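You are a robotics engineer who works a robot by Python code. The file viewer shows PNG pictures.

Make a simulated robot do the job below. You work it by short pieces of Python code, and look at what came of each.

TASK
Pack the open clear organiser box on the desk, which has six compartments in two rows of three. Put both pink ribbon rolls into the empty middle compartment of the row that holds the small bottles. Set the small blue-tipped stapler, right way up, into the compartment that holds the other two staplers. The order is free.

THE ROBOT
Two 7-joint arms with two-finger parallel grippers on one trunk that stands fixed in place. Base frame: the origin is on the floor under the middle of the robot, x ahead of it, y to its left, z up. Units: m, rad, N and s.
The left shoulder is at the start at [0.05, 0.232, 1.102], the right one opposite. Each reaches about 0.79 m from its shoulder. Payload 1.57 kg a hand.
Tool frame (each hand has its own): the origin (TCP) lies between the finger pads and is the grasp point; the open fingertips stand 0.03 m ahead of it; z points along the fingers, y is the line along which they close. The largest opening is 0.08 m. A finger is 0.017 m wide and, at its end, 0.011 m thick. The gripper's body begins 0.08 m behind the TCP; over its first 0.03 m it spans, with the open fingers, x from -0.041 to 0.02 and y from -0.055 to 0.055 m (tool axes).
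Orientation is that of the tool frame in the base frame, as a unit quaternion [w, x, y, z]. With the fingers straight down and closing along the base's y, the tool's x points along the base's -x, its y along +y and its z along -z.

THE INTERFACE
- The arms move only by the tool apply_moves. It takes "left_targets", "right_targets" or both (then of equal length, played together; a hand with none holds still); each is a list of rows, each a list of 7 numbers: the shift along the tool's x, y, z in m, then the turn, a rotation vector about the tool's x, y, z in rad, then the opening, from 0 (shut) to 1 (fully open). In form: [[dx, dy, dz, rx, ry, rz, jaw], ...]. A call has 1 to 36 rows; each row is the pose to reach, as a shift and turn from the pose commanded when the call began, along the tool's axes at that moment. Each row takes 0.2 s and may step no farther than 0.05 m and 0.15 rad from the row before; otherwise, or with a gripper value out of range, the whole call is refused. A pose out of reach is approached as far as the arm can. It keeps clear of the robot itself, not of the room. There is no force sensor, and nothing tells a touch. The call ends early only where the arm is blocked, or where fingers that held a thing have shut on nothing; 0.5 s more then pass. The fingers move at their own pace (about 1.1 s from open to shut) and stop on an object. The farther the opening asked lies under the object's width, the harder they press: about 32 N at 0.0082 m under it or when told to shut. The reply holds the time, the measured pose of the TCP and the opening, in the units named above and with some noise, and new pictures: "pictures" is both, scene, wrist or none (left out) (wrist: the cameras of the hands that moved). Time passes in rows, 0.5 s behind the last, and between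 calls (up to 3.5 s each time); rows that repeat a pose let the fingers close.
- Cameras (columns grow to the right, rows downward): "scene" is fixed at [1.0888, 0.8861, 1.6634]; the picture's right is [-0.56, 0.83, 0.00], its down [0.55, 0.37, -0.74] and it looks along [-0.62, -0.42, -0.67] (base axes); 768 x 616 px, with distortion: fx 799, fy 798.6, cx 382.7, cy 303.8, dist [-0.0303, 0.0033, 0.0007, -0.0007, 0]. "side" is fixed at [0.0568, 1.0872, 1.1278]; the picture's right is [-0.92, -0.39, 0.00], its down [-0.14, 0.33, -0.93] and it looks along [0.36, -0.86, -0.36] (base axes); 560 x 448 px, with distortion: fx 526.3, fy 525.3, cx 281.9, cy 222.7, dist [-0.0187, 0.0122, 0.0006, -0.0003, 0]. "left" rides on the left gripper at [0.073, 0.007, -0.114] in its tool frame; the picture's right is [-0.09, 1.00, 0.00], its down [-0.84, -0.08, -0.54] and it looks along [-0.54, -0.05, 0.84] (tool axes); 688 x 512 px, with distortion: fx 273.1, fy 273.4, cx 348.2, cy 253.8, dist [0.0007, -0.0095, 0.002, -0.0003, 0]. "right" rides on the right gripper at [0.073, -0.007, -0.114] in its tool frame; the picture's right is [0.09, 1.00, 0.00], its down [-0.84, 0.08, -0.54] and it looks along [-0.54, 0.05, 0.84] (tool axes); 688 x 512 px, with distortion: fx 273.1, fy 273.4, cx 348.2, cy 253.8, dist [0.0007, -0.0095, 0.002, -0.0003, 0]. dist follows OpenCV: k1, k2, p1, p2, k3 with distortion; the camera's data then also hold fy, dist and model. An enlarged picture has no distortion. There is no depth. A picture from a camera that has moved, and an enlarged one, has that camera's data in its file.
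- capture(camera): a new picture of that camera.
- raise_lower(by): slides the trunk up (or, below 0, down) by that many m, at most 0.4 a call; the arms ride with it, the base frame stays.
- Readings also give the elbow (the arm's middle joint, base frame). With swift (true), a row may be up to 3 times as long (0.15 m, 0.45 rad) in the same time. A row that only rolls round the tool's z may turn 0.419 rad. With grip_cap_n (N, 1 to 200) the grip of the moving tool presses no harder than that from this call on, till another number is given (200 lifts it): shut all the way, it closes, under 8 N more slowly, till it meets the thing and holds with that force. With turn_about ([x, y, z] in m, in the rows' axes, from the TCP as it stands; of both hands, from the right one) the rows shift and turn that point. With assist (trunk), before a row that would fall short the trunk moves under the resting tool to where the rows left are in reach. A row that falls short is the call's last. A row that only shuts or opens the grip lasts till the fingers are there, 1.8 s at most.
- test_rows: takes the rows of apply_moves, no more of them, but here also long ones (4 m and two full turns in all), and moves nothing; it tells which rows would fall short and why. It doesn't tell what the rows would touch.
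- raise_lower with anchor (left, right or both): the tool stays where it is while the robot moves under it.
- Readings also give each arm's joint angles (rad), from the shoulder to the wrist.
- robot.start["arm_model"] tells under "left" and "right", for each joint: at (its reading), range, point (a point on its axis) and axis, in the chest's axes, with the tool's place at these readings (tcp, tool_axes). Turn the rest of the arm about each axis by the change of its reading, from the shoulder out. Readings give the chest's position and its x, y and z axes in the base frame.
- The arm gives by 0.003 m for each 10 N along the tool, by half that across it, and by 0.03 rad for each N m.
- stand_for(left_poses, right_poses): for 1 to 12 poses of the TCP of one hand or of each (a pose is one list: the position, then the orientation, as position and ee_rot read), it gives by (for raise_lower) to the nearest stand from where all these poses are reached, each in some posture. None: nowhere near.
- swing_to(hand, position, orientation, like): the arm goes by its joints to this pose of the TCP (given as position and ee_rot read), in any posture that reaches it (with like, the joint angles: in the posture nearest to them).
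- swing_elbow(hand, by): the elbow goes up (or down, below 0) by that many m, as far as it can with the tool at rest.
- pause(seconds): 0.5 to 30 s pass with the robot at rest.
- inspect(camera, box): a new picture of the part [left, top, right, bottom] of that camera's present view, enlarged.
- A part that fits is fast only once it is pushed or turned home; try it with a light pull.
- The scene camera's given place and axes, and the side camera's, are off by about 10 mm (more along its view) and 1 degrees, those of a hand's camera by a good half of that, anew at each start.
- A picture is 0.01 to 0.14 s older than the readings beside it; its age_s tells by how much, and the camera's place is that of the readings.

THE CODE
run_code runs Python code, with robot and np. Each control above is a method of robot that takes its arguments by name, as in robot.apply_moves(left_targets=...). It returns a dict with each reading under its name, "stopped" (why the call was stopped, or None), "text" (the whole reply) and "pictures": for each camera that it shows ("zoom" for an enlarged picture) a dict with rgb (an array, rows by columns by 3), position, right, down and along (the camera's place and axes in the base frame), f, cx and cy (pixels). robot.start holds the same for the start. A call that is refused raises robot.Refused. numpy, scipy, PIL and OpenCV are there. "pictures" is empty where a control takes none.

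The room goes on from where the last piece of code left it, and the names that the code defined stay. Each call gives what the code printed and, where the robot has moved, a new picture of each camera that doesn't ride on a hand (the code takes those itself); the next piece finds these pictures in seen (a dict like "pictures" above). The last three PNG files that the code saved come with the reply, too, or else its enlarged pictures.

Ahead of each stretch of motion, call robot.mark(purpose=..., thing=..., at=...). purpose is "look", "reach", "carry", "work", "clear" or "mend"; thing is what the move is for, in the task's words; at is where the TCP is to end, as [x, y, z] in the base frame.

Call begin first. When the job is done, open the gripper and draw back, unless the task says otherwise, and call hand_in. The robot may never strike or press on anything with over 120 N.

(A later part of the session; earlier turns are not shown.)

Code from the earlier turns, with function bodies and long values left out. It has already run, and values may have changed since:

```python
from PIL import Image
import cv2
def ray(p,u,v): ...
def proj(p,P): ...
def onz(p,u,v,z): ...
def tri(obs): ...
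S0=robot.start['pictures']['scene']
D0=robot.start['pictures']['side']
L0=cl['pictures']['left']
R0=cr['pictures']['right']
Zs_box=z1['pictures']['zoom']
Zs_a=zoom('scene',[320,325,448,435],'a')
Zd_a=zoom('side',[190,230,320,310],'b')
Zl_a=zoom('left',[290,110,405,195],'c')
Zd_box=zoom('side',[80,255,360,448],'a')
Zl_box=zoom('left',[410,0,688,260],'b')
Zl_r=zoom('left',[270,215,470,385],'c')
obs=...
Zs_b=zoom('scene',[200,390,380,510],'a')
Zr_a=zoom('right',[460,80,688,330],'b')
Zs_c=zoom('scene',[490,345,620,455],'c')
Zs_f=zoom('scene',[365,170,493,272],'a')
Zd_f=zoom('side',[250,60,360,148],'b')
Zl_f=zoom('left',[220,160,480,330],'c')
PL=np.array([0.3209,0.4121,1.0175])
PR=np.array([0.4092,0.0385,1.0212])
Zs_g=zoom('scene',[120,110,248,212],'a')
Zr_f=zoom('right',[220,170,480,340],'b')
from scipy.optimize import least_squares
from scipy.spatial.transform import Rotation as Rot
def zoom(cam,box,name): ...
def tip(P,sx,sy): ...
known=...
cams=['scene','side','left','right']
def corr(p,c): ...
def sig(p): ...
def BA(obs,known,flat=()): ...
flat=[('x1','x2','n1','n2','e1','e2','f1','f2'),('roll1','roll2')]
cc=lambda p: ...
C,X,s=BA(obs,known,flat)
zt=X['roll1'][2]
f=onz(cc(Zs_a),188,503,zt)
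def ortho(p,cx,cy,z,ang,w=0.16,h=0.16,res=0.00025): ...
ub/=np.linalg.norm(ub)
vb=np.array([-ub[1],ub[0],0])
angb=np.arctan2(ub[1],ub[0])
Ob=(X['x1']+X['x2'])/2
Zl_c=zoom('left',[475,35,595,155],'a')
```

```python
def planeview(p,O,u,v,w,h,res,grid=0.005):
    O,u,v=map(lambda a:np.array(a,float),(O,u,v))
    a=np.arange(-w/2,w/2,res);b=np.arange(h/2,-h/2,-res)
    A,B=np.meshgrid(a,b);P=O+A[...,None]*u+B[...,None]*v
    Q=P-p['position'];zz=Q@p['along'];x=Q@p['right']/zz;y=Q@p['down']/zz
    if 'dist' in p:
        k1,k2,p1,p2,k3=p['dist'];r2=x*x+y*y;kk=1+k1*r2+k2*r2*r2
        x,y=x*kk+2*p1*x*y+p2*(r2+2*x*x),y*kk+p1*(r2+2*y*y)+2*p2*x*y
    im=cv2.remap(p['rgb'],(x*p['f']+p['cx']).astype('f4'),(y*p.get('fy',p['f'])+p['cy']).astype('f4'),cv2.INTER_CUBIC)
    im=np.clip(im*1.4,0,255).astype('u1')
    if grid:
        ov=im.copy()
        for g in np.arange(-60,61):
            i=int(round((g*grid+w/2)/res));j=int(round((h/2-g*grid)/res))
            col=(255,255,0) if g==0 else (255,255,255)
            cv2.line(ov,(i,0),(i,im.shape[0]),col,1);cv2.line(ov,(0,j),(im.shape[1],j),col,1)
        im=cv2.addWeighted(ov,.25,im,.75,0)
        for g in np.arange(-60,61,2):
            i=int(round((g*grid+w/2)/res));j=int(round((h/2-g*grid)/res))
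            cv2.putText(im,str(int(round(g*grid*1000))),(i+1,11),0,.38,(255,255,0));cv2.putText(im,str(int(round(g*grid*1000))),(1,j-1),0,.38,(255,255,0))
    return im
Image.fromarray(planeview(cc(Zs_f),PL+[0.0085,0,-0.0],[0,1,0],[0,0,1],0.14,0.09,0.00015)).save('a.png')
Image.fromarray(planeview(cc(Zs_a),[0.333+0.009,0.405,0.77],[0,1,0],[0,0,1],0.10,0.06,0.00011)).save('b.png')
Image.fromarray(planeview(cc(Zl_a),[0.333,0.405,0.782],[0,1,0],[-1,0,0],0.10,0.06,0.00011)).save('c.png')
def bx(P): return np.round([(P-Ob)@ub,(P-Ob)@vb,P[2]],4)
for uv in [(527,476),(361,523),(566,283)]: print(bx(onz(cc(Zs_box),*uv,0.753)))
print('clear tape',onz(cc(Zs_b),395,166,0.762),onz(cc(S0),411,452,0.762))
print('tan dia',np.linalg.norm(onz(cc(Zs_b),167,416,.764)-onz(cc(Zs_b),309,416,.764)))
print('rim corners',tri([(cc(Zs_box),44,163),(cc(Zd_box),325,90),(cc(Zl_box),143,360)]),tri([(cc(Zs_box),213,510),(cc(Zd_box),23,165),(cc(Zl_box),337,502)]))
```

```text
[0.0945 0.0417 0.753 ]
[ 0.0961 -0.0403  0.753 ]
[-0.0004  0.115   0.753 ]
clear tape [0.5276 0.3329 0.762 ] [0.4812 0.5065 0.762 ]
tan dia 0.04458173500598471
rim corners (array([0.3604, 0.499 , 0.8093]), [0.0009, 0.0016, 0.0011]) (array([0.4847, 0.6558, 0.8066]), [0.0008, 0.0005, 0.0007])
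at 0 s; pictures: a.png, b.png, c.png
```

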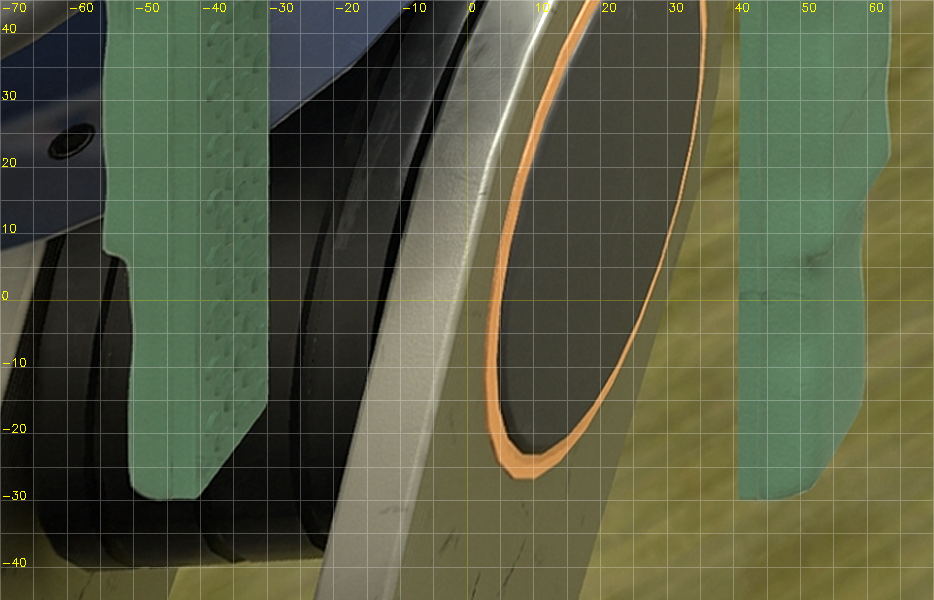

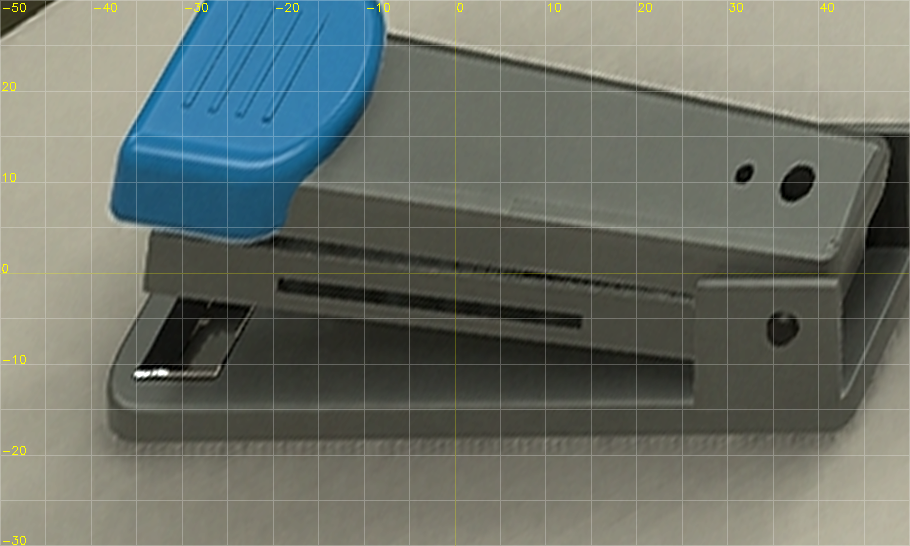

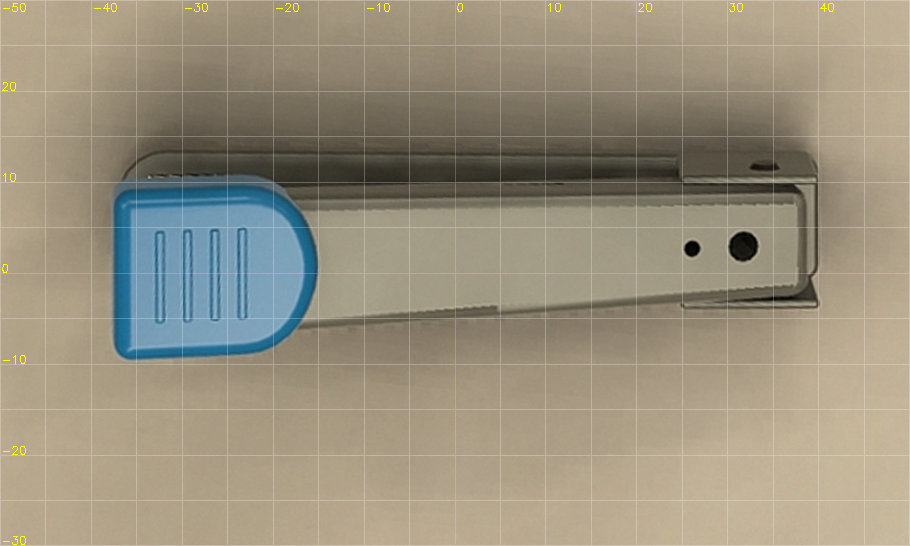

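```python
from scipy.spatial.transform import Slerp
from scipy.interpolate import PchipInterpolator
Rd=Rot.from_matrix(np.diag([-1.,1,-1]))
def ori(yaw,lean=0): return Rot.from_euler('z',yaw,degrees=True)*Rot.from_euler('y',-lean,degrees=True)*Rd
def q4(R): x,y,z,w=R.as_quat(); return [w,x,y,z]
def fromq(q): return Rot.from_quat([q[1],q[2],q[3],q[0]])
# state: x,y,z (of the fingertip centre), yaw, lean, jaw(m)
def pose(s):
    R=ori(s[3],s[4]); return np.array(s[:3])-R.apply([0,0,0.03]),R
cur=np.array([0.3209,0.4121,1.0175-0.03,0,0,0.08])
def path(wps,vmax=0.04,wmax=0.12,nmin=2,start=None):
    W=np.array([cur if start is None else start]+[list(w) for w in wps],float)
    d=np.maximum(np.linalg.norm(np.diff(W[:,:3],axis=0),axis=1)/vmax,np.radians(np.linalg.norm(np.diff(W[:,3:5],axis=0),axis=1))/wmax)
    t=np.r_[0,np.cumsum(np.maximum(d,1e-3))];I=PchipInterpolator(t/t[-1],W)
    for n in range(nmin,37):
        k=np.arange(n);v=np.minimum(1,np.minimum((k+0.7)/2.2,(n-k-0.4)/2.8));s=np.cumsum(v)/v.sum()
        S=I(np.r_[0,s]);Ps=[pose(a) for a in S]
        if all(np.linalg.norm(b[0]-a[0])<=vmax*1.1 and (a[1].inv()*b[1]).magnitude()<=wmax*1.15 for a,b in zip(Ps,Ps[1:])): break
    return S[1:]
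def rows(S):
    p0,R0_=pose(cur);out=[]
    for s in S:
        p,R=pose(s);out.append([float(a) for a in np.r_[R0_.inv().apply(p-p0),(R0_.inv()*R).as_rotvec(),np.clip(s[5]/0.08,0,1)]])
    return out
def go(S,**kw):
    global cur,last
    r=robot.apply_moves(left_targets=rows(S),**kw);cur=np.array(S[-1]);last=r
    p,R=pose(cur)
    print('n',len(S),'stopped',r['stopped'],'pos',r['left_position'],'err',np.array(r['left_position'])-p,'rot err',(fromq(r['left_ee_rot'])*R.inv()).as_rotvec(),'w',r['left_width'],'q',r['left_joint angles'],'elbow',r['left_elbow'],'chest',r['chest position'])
    for k,v in r['pictures'].items(): v['cam']=k
    return r
def B(u,v,z): P=Ob+u*ub+v*vb; return [P[0],P[1],z]
yb=np.degrees(angb)
def test(states): 
    r=robot.test_rows(left_targets=rows(states));print(r['text'])
for lean in (10,15,20,25):
    print('lean',lean)
    test([[0.585,0.402,0.83,-12,lean,0.06],[0.6024,0.398,0.761,-12,lean,0.06],[0.59,0.402,0.85,-12,lean,0.04],B(0.071,0,0.85)+[yb,lean,0.04],B(0.071,0,0.764)+[yb,lean,0.04],B(0.05,0,0.85)+[yb,lean,0.04],
      [0.468,0.39,0.83,yb,0,0.06],[0.468,0.39,0.761,yb,0,0.06],[0.468,0.39,0.85,yb,0,0.06],B(0.025,0,0.85)+[yb,0,0.04],B(0.025,0,0.764)+[yb,0,0.04],B(0.025,0,0.85)+[yb,0,0.04],
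      [0.333,0.377,0.85,90,0,0.04],[0.333,0.377,0.772,90,0,0.04],[0.333,0.377,0.86,90,0,0.04],B(-0.077,0,0.86)+[yb+3,0,0.04],B(-0.077,0,0.775)+[yb+3,0,0.04]])
```

```text
lean 10
left hand would fall short: row 2, 3 (row 2: joint 1, 2 at its end (1 is at the shoulder); short by 0.066 m and 0.0 rad; another posture of the arm reaches the last pose; with assist the robot looks for a place from which the rows are in reach)
lean 15
left hand would fall short: row 2, 3 (row 2: joint 1, 2 at its end (1 is at the shoulder); short by 0.044 m and 0.0 rad; another posture of the arm reaches the last pose; with assist the robot looks for a place from which the rows are in reach)
lean 20
left hand would fall short: row 2 (row 2: joint 1, 2 at its end (1 is at the shoulder); short by 0.028 m and 0.0 rad; another posture of the arm reaches the last pose; with assist the robot looks for a place from which the rows are in reach)
lean 25
left hand would fall short: row 2 (row 2: joint 1, 2, 5 at its end (1 is at the shoulder); short by 0.017 m and 0.0 rad; another posture of the arm reaches the last pose; with assist the robot looks for a place from which the rows are in reach)
at 0 s; pictures: scene, side
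```

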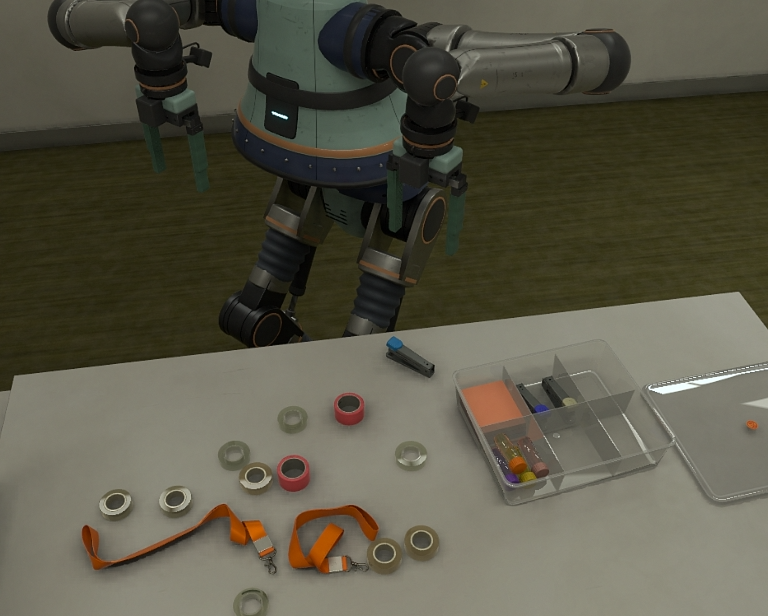

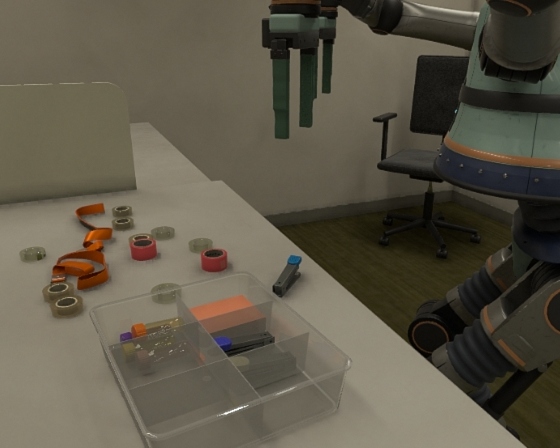

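```python
seqS=[[0.333,0.377,0.85,90,0,0.04],[0.333,0.377,0.772,90,0,0.04],[0.333,0.377,0.86,90,0,0.04],B(-0.077,0,0.86)+[yb+3,0,0.04],B(-0.077,0,0.775)+[yb+3,0,0.04],B(-0.077,0,0.85)+[yb+3,0,0.04]]
seq1=[[0.468,0.39,0.83,yb,0,0.06],[0.468,0.39,0.761,yb,0,0.06],[0.468,0.39,0.85,yb,0,0.06],B(0.025,0,0.85)+[yb,0,0.04],B(0.025,0,0.764)+[yb,0,0.04],B(0.025,0,0.85)+[yb,0,0.04]]
def seq2(lean): return [[0.585,0.402,0.83,-12,lean,0.06],[0.6024,0.398,0.761,-12,lean,0.06],[0.59,0.402,0.85,-12,lean,0.04],B(0.071,0,0.85)+[yb,lean,0.04],B(0.071,0,0.764)+[yb,lean,0.04],B(0.05,0,0.85)+[yb,lean,0.04]]
for lean in (10,15,20,25):
    print(lean,'S12');test(seqS+seq1+seq2(lean))
    print(lean,'S21');test(seqS+seq2(lean)+seq1)
    print(lean,'12S');test(seq1+seq2(lean)+seqS)
    ps=[[float(a) for a in np.r_[pose(s)[0],q4(pose(s)[1])]] for s in (seqS[1],seqS[4],seq1[1],seq1[4],seq2(lean)[1],seq2(lean)[4])]
    print(robot.stand_for(left_poses=ps)['text'])
```

```text
10 S12
every row is in reach
10 S21
every row is in reach
10 12S
left hand would fall short: row 8, 9 (row 8: joint 1, 2 at its end (1 is at the shoulder); short by 0.066 m and 0.0 rad; another posture of the arm reaches the last pose; with assist the robot looks for a place from which the rows are in reach)
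by: -0.1
15 S12
every row is in reach
15 S21
every row is in reach
15 12S
left hand would fall short: row 8, 9 (row 8: joint 1, 2 at its end (1 is at the shoulder); short by 0.044 m and 0.0 rad; another posture of the arm reaches the last pose; with assist the robot looks for a place from which the rows are in reach)
by: -0.1
20 S12
every row is in reach
20 S21
every row is in reach
20 12S
left hand would fall short: row 8 (row 8: joint 1, 2 at its end (1 is at the shoulder); short by 0.028 m and 0.0 rad; another posture of the arm reaches the last pose; with assist the robot looks for a place from which the rows are in reach)
by: -0.1
25 S12
every row is in reach
25 S21
every row is in reach
25 12S
left hand would fall short: row 8 (row 8: joint 1, 2, 5 at its end (1 is at the shoulder); short by 0.017 m and 0.0 rad; another posture of the arm reaches the last pose; with assist the robot looks for a place from which the rows are in reach)
by: -0.1
at 0 s; pictures: scene, side
```

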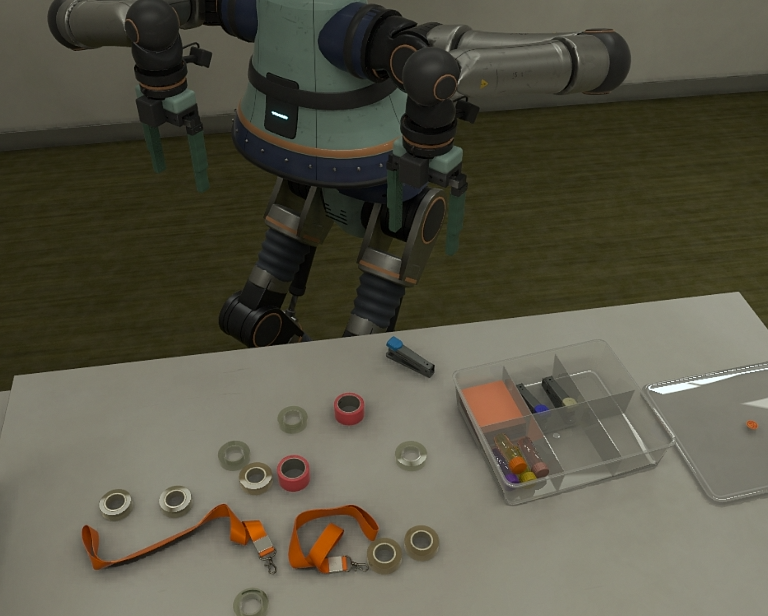

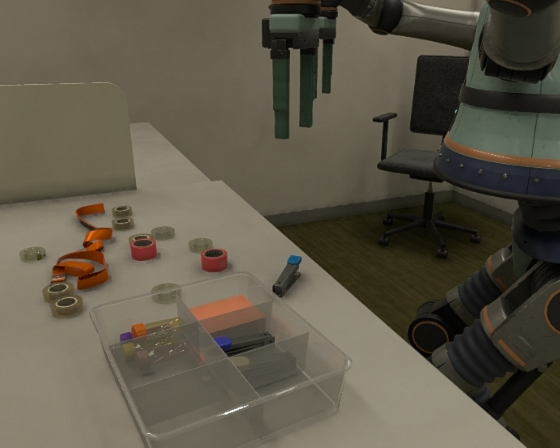

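```python
robot.mark(purpose='reach',thing='small blue-tipped stapler',at=[0.333,0.378,0.802])
S=path([[0.333,0.378,0.815,90,0,0.04]],wmax=0.13)
r=go(S,pictures='wrist')
L1=r['pictures']['left'];Image.fromarray(L1['rgb']).save('a.png');r1=r
print(proj(cc(L1),[X['pad'],X['hole']]))
Zl1=zoom('left',[280,190,420,330],'b')
print(proj(cc(Zl1),[X['pad'],X['hole'],X['hole2']]))
Zs1=zoom('scene',[345,275,473,385],'c')
```

```text
n 13 stopped None pos [0.3339, 0.3784, 0.8459] err [0.0009 0.0004 0.0009] rot err [0.0014 0.0014 0.0014] w 0.0396 q [-0.485, 1.894, 0.148, 2.103, 1.648, -1.126, 2.189] elbow [0.112, 0.5119, 1.1744] chest [0.0003, -0.0007, 1.1027]
[[347.2273 196.2915]
 [353.9084 261.2312]]
[[333.7668  23.0653]
 [358.0941 259.6373]
 [355.9074 240.3845]]
at 3 s; pictures: scene, side, a.png, b.png, c.png
```

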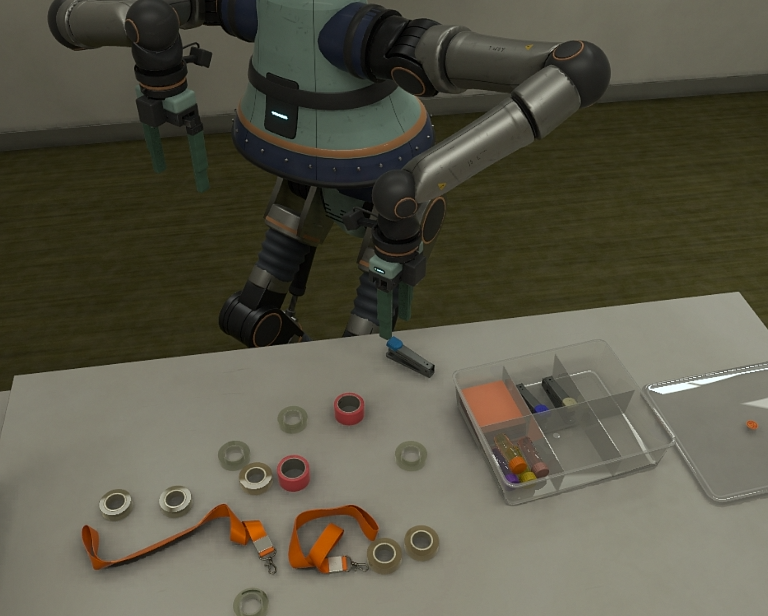

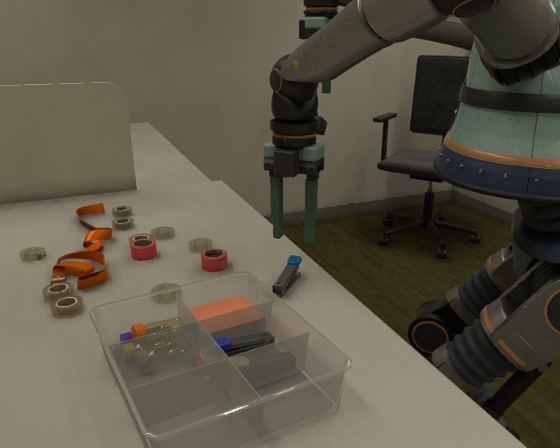

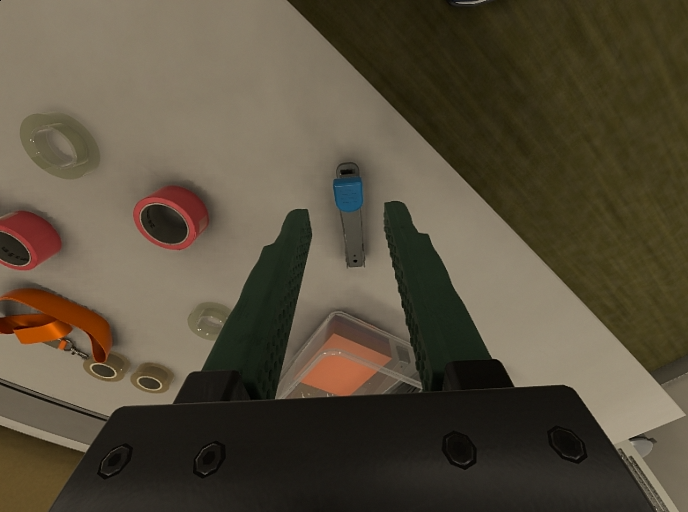

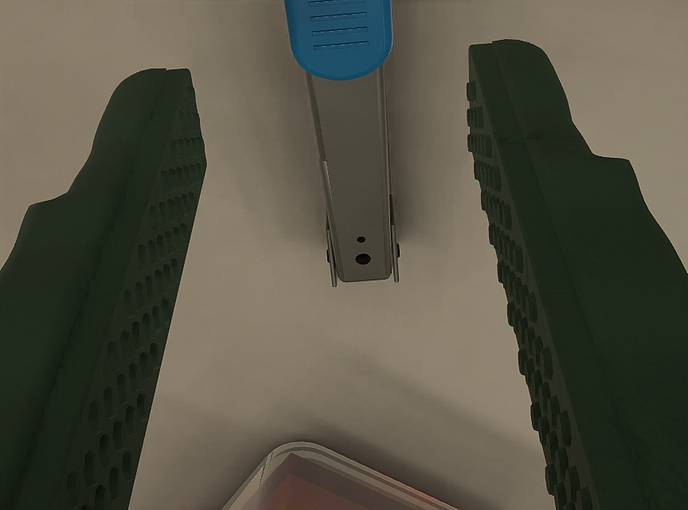

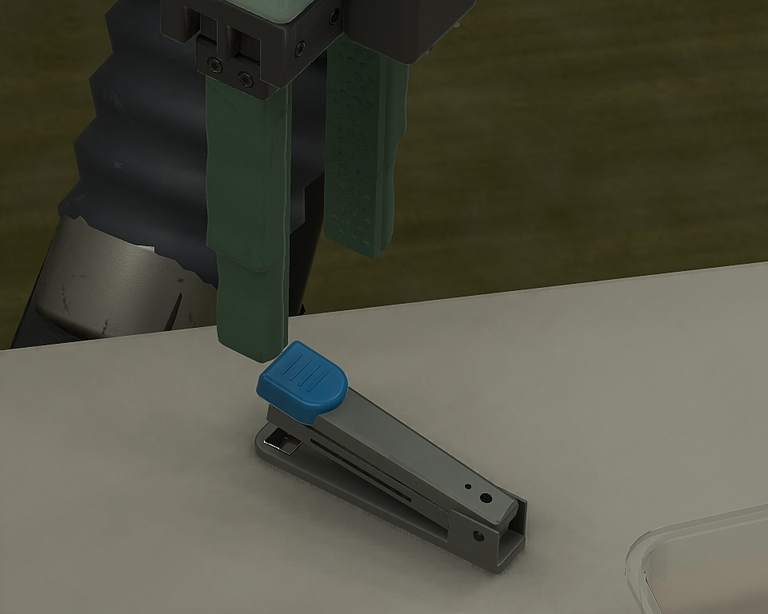

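```python
Zd1=zoom('side',[245,210,345,300],'a')
Zl1r=zoom('left',[120,170,230,260],'b')
P1=np.array([0.3335,0.3782,0.8455])
for sx in (-1,1):
  for sy in (-1,1):
    T=P1+[sx*0.0205,sy*0.0083,-0.03]
    print(sx,sy,proj(cc(Zs1),T),proj(cc(Zd1),T),proj(cc(Zl1),T))
print(proj(cc(Zl1r),X['roll1']))
print(Zl1['position'],L1['position'],Zl1r['position'])
```

```text
-1 -1 [[325.3242 235.0997]] [[345.1932 143.9963]] [[467.378   49.3625]]
-1 1 [[375.4798 258.9373]] [[327.0789 163.0763]] [[468.8844 150.5557]]
1 -1 [[239.621  319.3186]] [[222.9043 125.3945]] [[186.2195  71.6794]]
1 1 [[290.3205 344.1566]] [[202.9339 143.8016]] [[204.1553 170.3034]]
[[275.9105 311.1442]]
[0.3269 0.3048 0.9586] [0.3269 0.3048 0.9586] [0.3269 0.3048 0.9586]
at 3 s; pictures: a.png, b.png
```

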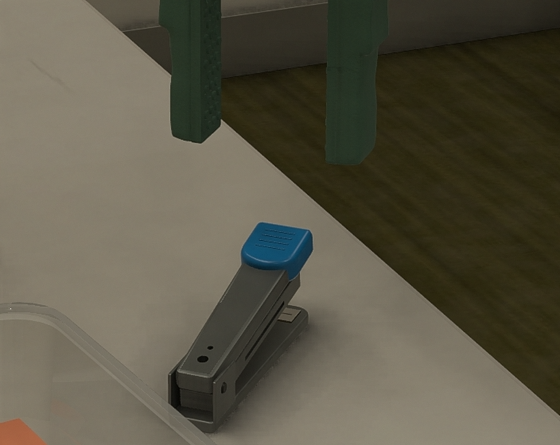

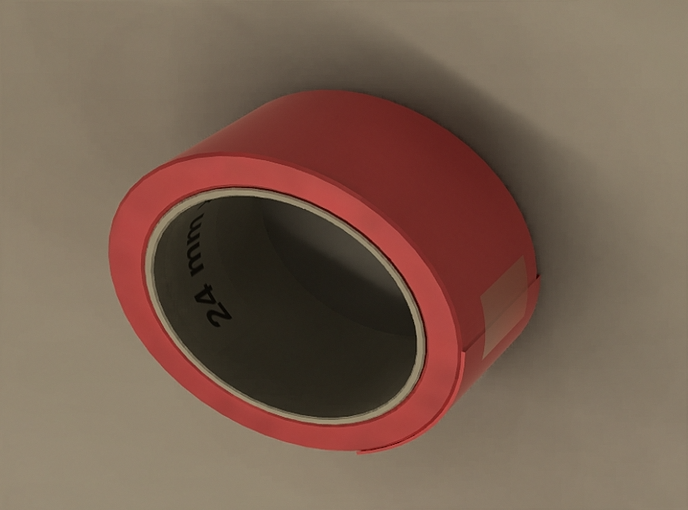

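```python
obs['hole'].append((Zl1,363,258.5));obs['hole2'].append((Zl1,360.5,239.5));obs['roll1'].append((Zl1r,286,301))
def t1(sx,sy): return P1+[sx*0.0205,sy*0.0083,-0.03]
known+=[(t1(-1,-1),Zs1,324,235),(t1(-1,1),Zs1,373,259),(t1(1,1),Zs1,287,346),(t1(-1,1),Zd1,326,163),(t1(1,-1),Zd1,220,124),(t1(1,1),Zd1,202,143)]
C,X,s=BA(obs,known,flat)
for k in ('pad','hole','roll1','roll2','x1','x2','holeB','holeC'): print(k,X[k])
gx=X['pad'][0]
S=path([[gx,0.3775,0.7733,90,0,0.036]],vmax=0.018)
S=np.vstack([S,np.r_[S[-1][:5],0]])
r=go(S,grip_cap_n=25,pictures='wrist')
Zl2=zoom('left',[280,170,420,330],'a')
Zs2=zoom('scene',[345,290,473,400],'b')
Zd2=zoom('side',[245,220,345,310],'c')
```

```text
pad [0.3324 0.3768 0.7822]
hole [0.3321 0.4372 0.7686]
roll1 [0.4673 0.3897 0.7729]
roll2 [0.6017 0.3978 0.773 ]
x1 [0.3574 0.6228 0.8017]
x2 [0.2913 0.6746 0.8014]
holeB [0.2937 0.576  0.7714]
holeC [0.2544 0.605  0.7709]
n 5 stopped None pos [0.3322, 0.3765, 0.8026] err [-0.0002 -0.001  -0.0007] rot err [-0.     -0.      0.0014] w 0.0001 q [-0.686, 1.934, 0.188, 2.073, 1.576, -0.981, 2.232] elbow [0.134, 0.5056, 1.1718] chest [0.0002, -0.0006, 1.1027]
at 6 s; pictures: scene, side, a.png, b.png, c.png
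```

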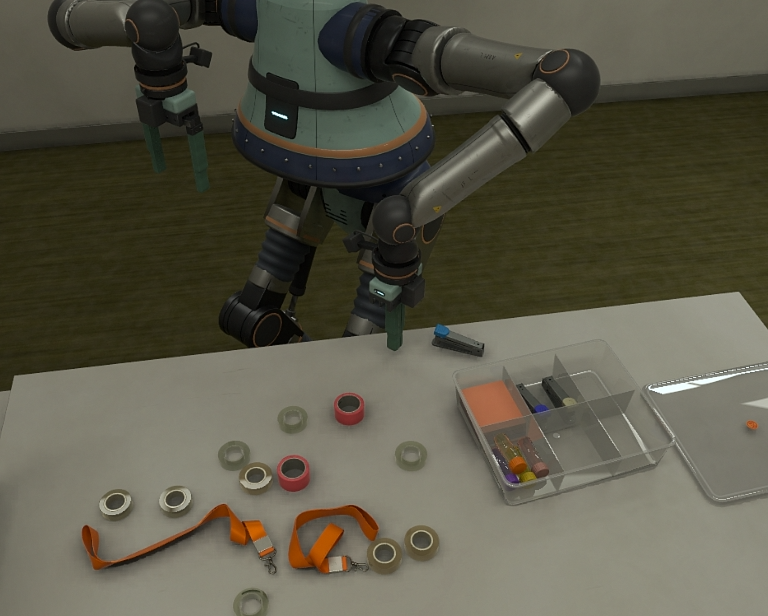

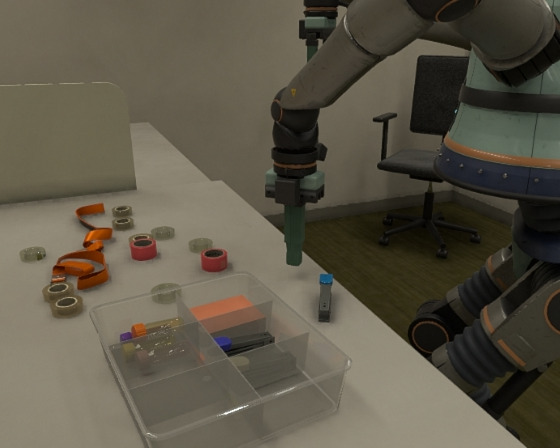

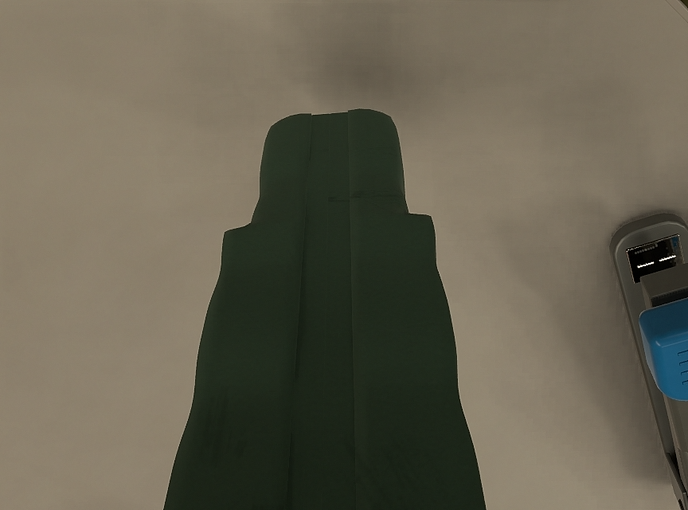

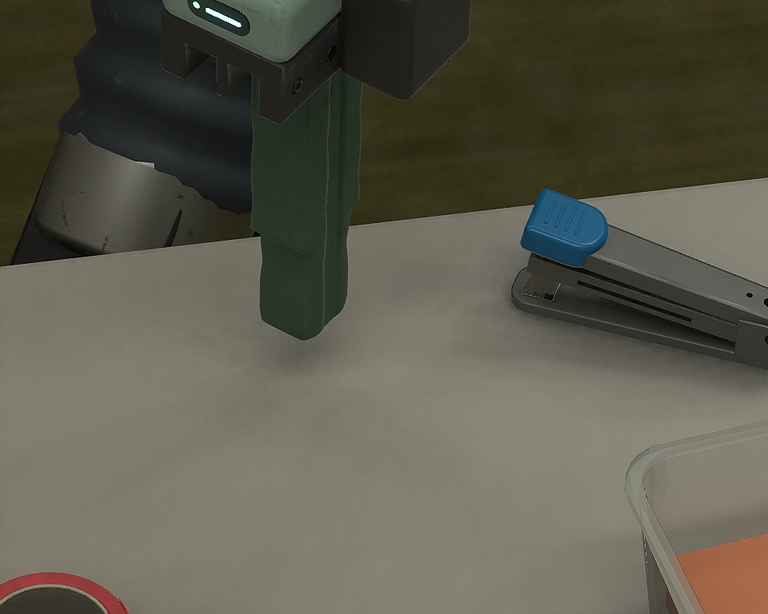

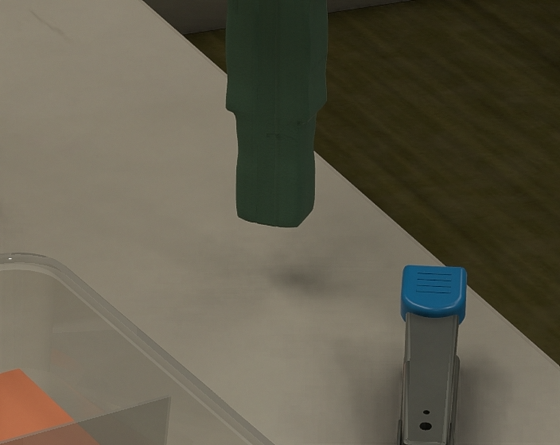

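```python
print(r['text'])
Zl3=zoom('left',[385,215,500,315],'a')
Zs3=zoom('scene',[395,290,523,392],'b')
Zd3=zoom('side',[280,260,373,335],'c')
```

```text
clock: 5.5
left_position: [0.3322, 0.3765, 0.8026]
left_ee_rot: [0.0, 0.708, -0.707, 0.0]
left_width: 0.0001
left_joint angles: [-0.686, 1.934, 0.188, 2.073, 1.576, -0.981, 2.232]
left_elbow: [0.134, 0.5056, 1.1718]
right_position: [0.4092, 0.0385, 1.0216]
right_ee_rot: [0.0, 0.0, 1.0, 0.0]
right_width: 0.0799
right_joint angles: [1.716, 0.051, -1.314, 1.41, -1.464, 1.852, -1.749]
right_elbow: [0.3434, -0.2292, 1.1476]
left joints allow a turn about the tool's z of: [5.236, -0.698]
trunk travel left (down, up): [-0.27, 0.173]
chest position: [0.0002, -0.0006, 1.1027]
chest axes: [[1.0, 0.0, 0.0], [0.0, 1.0, 0.0], [0.0, 0.0, 1.0]]
at 6 s; pictures: a.png, b.png, c.png
```

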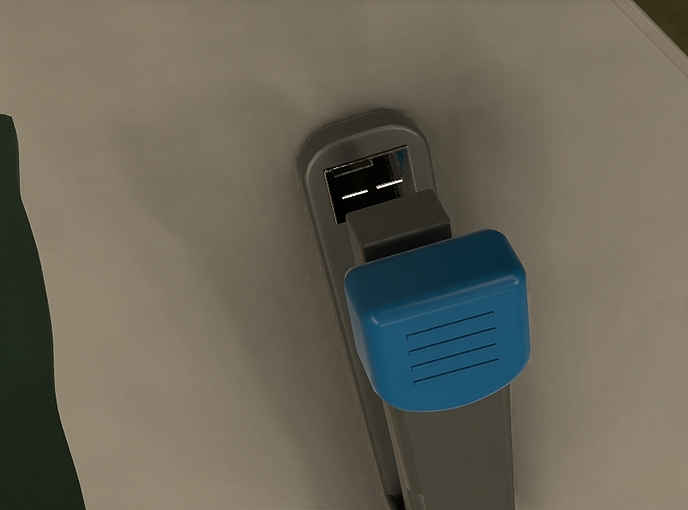

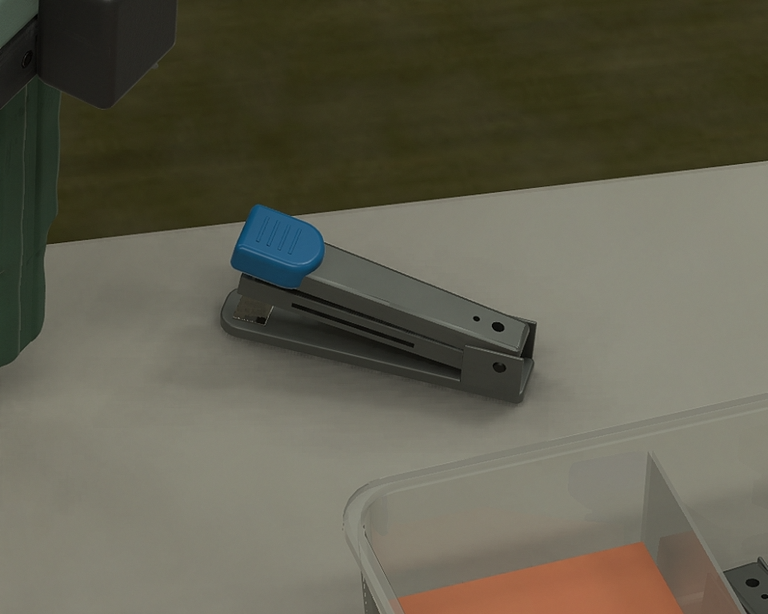

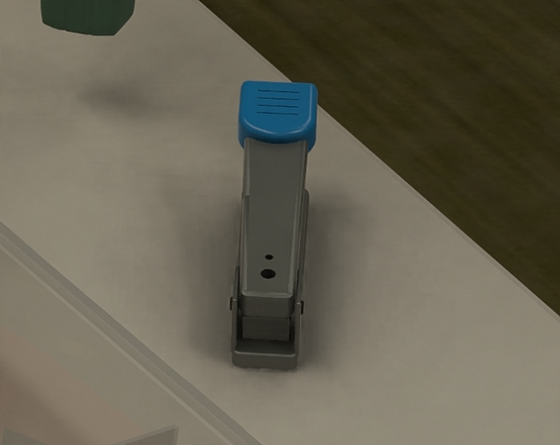

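```python
obs['padN']=[(Zs3,276,237),(Zd3,278,102),(Zl3,453,350)]
obs['holeN']=[(Zs3,498,327),(Zd3,268,274)]
C,X,s=BA(obs,known,flat)
for k in ('padN','holeN','pad','hole','roll1','roll2','x1','x2','holeB','holeC'): print(k,X[k],[np.round(proj(cc(p),X[k])[0]-[u,v],1).tolist() for p,u,v in obs[k]])
d=X['holeN']-X['padN'];d[2]=0;print(np.linalg.norm(d));d/=np.linalg.norm(d);ys=np.degrees(np.arctan2(d[1],d[0]));print(ys)
n=np.array([d[1],-d[0],0])
front=X['padN']-0.010*d
O=front+0.04*d;O[2]=0.77
Image.fromarray(planeview(cc(Zs3),O+0.007*n,d,[0,0,1],0.10,0.06,0.00011)).save('a.png')
Image.fromarray(planeview(cc(Zd2),[0.3324,0.3775+0.0083,0.7733],[-1,0,0],[0,0,1],0.06,0.05,0.0001)).save('b.png')
print('edge',onz(cc(Zs3),100,237,0.75),onz(cc(Zs3),700,168,0.75))
```

```text
padN [0.2662 0.4203 0.7822] [[1.0, -1.2], [-0.1, -0.0], [-0.3, -0.2]]
holeN [0.2495 0.4787 0.7687] [[-0.0, -0.2], [-0.1, 0.1]]
pad [0.3323 0.3768 0.7822] [[-0.1, -1.9], [-1.4, 1.5], [-0.8, -0.6], [0.3, 0.6]]
hole [0.3321 0.4372 0.7686] [[-0.4, 0.1], [0.5, 0.1], [0.2, -0.3], [0.3, 0.1], [-0.3, -0.0]]
roll1 [0.4673 0.3897 0.7729] [[-0.5, -0.2], [0.6, 0.7], [-0.7, 1.5], [-1.0, -0.9], [0.2, 1.4]]
roll2 [0.6016 0.3978 0.7729] [[-0.2, -0.0], [0.2, 0.3], [0.3, 0.4], [-0.0, -0.5]]
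x1 [0.3574 0.6228 0.8017] [[-0.9, 0.3], [-0.7, 0.5], [-0.1, -2.0]]
x2 [0.2913 0.6745 0.8014] [[-0.8, 0.0], [0.2, 0.4], [0.6, 0.2]]
holeB [0.2936 0.5759 0.7715] [[-0.5, -0.7], [-0.4, 0.5], [0.2, -0.1]]
holeC [0.2544 0.605  0.771 ] [[-0.5, 0.2], [0.3, -0.2]]
0.06070481884831775
105.91915551180278
edge [0.2646 0.3646 0.75  ] [0.1452 0.4845 0.75  ]
at 6 s; pictures: a.png, b.png
```

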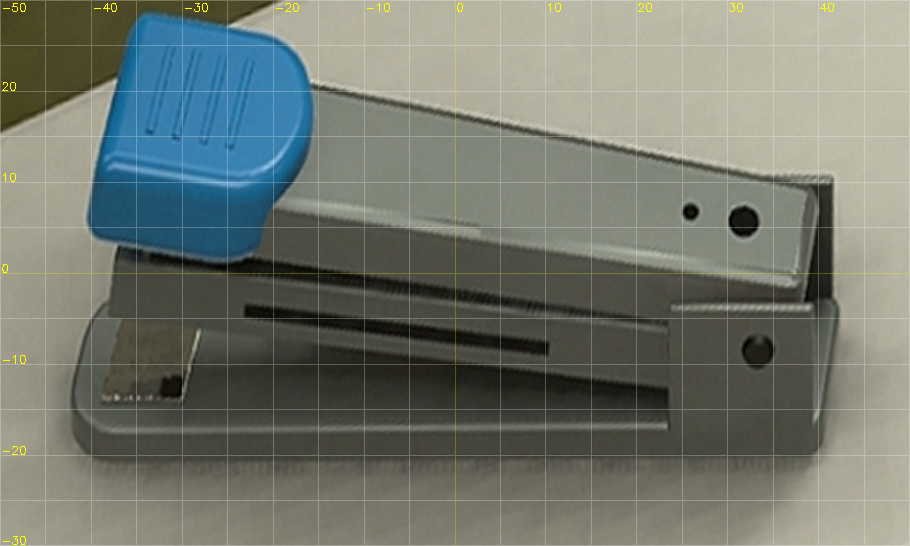

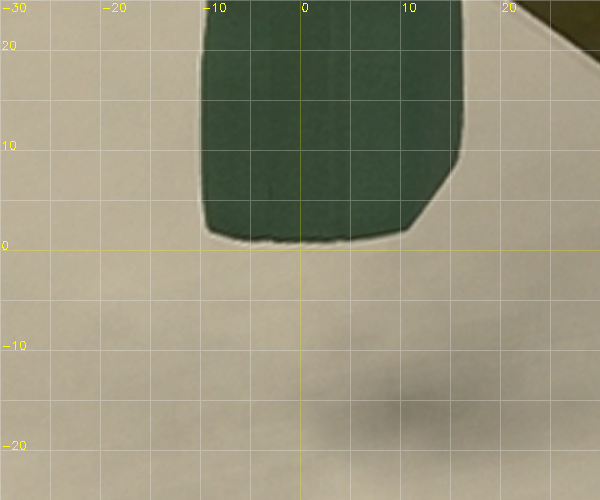

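```python
G=front+0.035*d
gs=[G[0],G[1],0.764,ys,6,0.034]
robot.mark(purpose='mend',thing='small blue-tipped stapler',at=[float(a) for a in pose(gs)[0]])
A=G-0.004*d
S=path([[0.308,0.400,0.806,96,2,0.03],[A[0],A[1],0.798,ys,6,0.034],gs],vmax=0.024)
print(S);test(S)
r=go(S,pictures='wrist')
Zl4=zoom('left',[270,150,430,300],'a')
Zs4=zoom('scene',[395,290,523,392],'b')
Zd4=zoom('side',[280,260,373,335],'c')
```

```text
[[  0.3294   0.3804   0.7803  90.7961   0.2392   0.006 ]
 [  0.3214   0.3879   0.7956  92.8278   0.8935   0.0193]
 [  0.3095   0.3987   0.8059  95.6642   1.8795   0.0296]
 [  0.2924   0.413    0.8053  99.4156   3.3208   0.032 ]
 [  0.2722   0.4294   0.8027 103.6491   5.0517   0.0334]
 [  0.2606   0.4401   0.7985 105.8988   5.9914   0.034 ]
 [  0.2596   0.4432   0.7849 105.9192   6.       0.034 ]
 [  0.2594   0.4442   0.7699 105.9192   6.       0.034 ]
 [  0.2593   0.4443   0.764  105.9192   6.       0.034 ]]
every row is in reach
n 9 stopped None pos [0.2594, 0.4409, 0.7926] err [-0.0008 -0.0004 -0.0012] rot err [ 0.0003 -0.0048  0.0033] w 0.0326 q [-0.021, 1.904, -0.607, 2.185, 1.41, -0.946, 2.445] elbow [0.0651, 0.5119, 1.1904] chest [0.0002, -0.0006, 1.1027]
at 8 s; pictures: scene, side, a.png, b.png, c.png
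```

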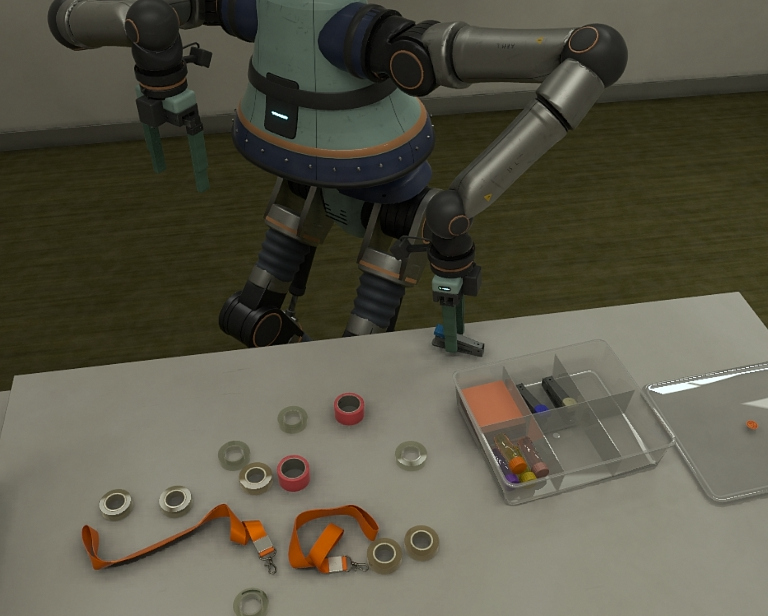

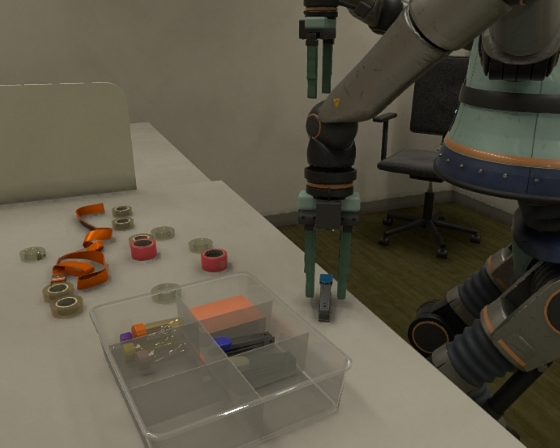

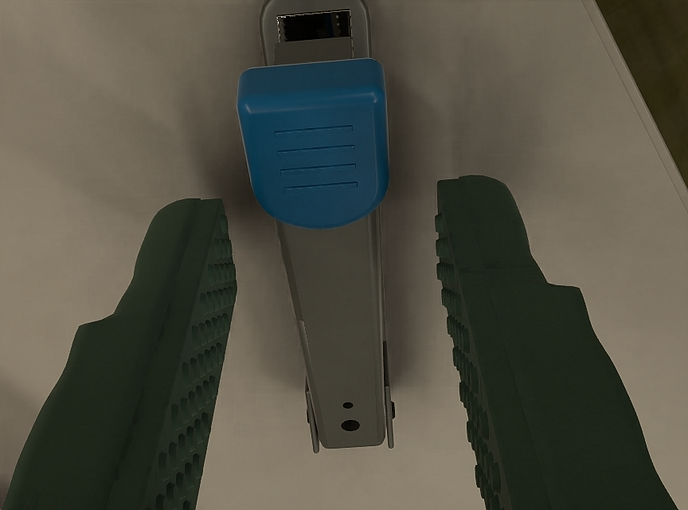

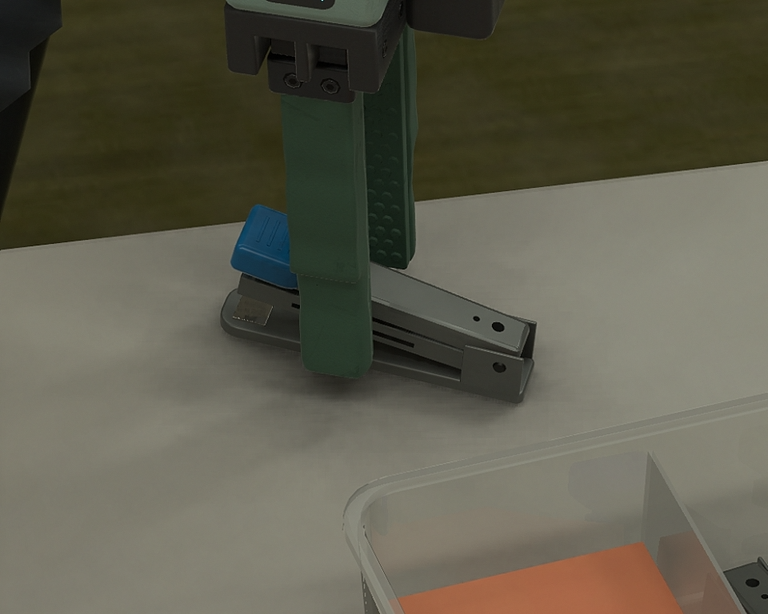

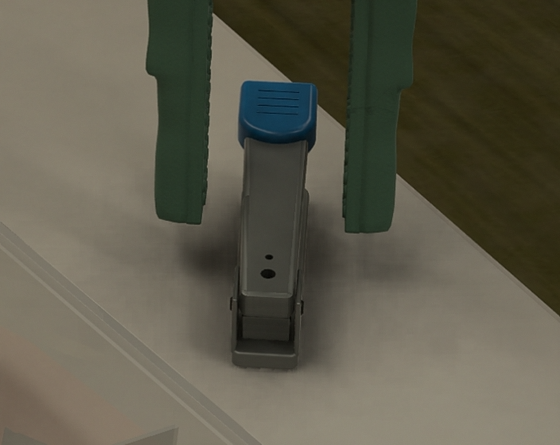

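```python
r=go([np.r_[cur[:5],0]],grip_cap_n=5,pictures='wrist')
Zl5=zoom('left',[270,150,430,300],'a')
Zs5=zoom('scene',[395,290,523,392],'b')
Zd5=zoom('side',[280,260,373,335],'c')
```

```text
n 1 stopped None pos [0.2598, 0.4412, 0.7927] err [-0.0004 -0.0001 -0.0011] rot err [ 0.0003 -0.0048  0.0033] w 0.0147 q [-0.021, 1.902, -0.606, 2.183, 1.412, -0.948, 2.443] elbow [0.0672, 0.5148, 1.184] chest [0.0002, -0.0006, 1.1027]
at 9 s; pictures: scene, side, a.png, b.png, c.png
```

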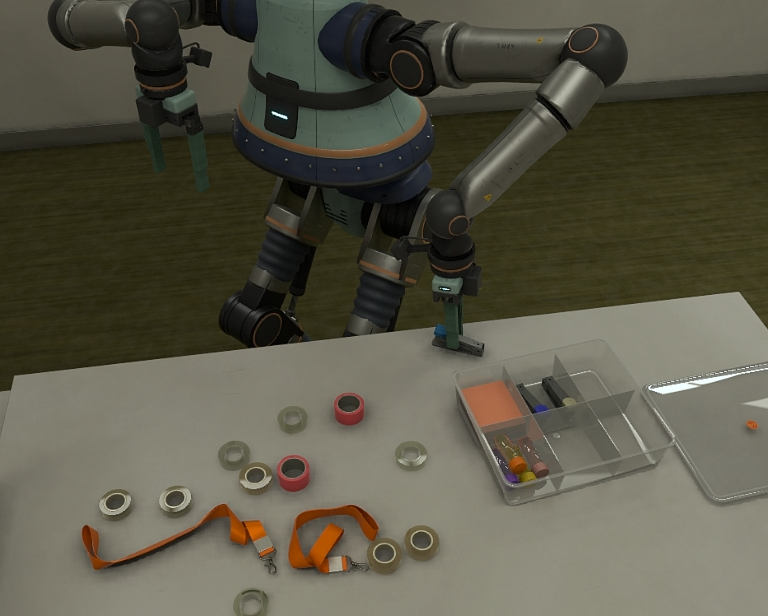

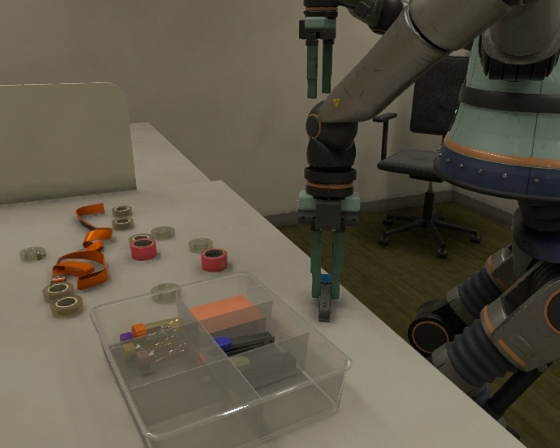

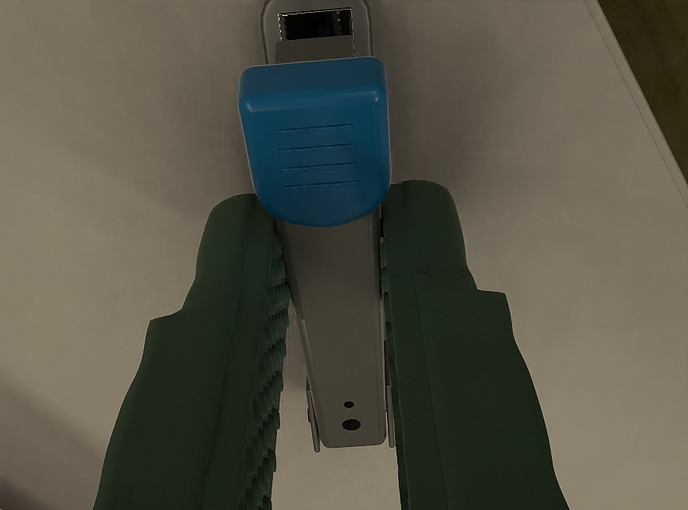

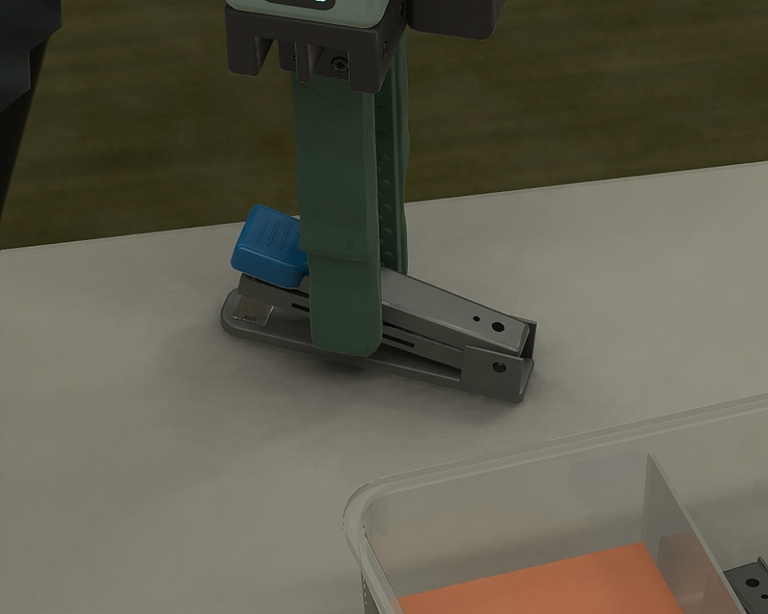

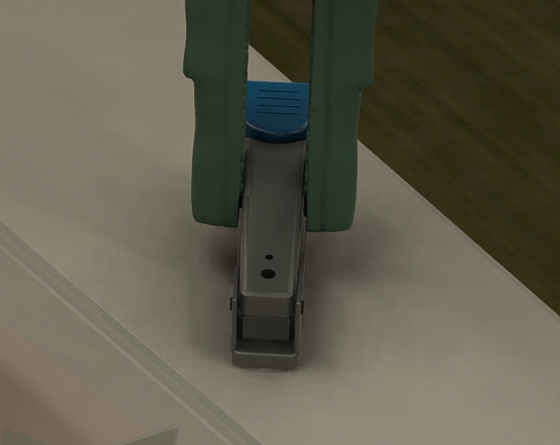

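```python
ub=(X['f1']-X['n1']+X['f2']-X['n2']);ub[2]=0;ub/=np.linalg.norm(ub);vb=np.array([-ub[1],ub[0],0]);angb=np.arctan2(ub[1],ub[0]);yb=np.degrees(angb);Ob=(X['x1']+X['x2'])/2
for k in ('padB','padC','holeB','holeC'): print(k,bx(X[k]))
robot.mark(purpose='carry',thing='small blue-tipped stapler',at=[float(a) for a in B(-0.052,0.005,0.808)])
S=path([[G[0],G[1]+0.001,0.79,ys-1,6,0],[G[0]+0.004,G[1]+0.025,0.848,ys-14,5,0]],vmax=0.03)
r=go(S,pictures='wrist')
Zl6=zoom('left',[270,150,430,300],'a')
Zs6=zoom('scene',[410,260,538,362],'b')
```

```text
padB [-0.0178 -0.0151  0.7858]
padC [-0.0188  0.0286  0.786 ]
holeB [-0.0761 -0.0208  0.7715]
holeC [-0.0775  0.028   0.771 ]
n 5 stopped None pos [0.263, 0.4673, 0.8779] err [-0.0004  0.0006  0.    ] rot err [-0.0024  0.0014 -0.0009] w 0.0146 q [0.232, 2.145, -0.693, 2.176, 1.768, -0.97, 1.901] elbow [0.032, 0.4848, 1.2498] chest [0.0002, -0.0006, 1.1027]
at 11 s; pictures: scene, side, a.png, b.png
```

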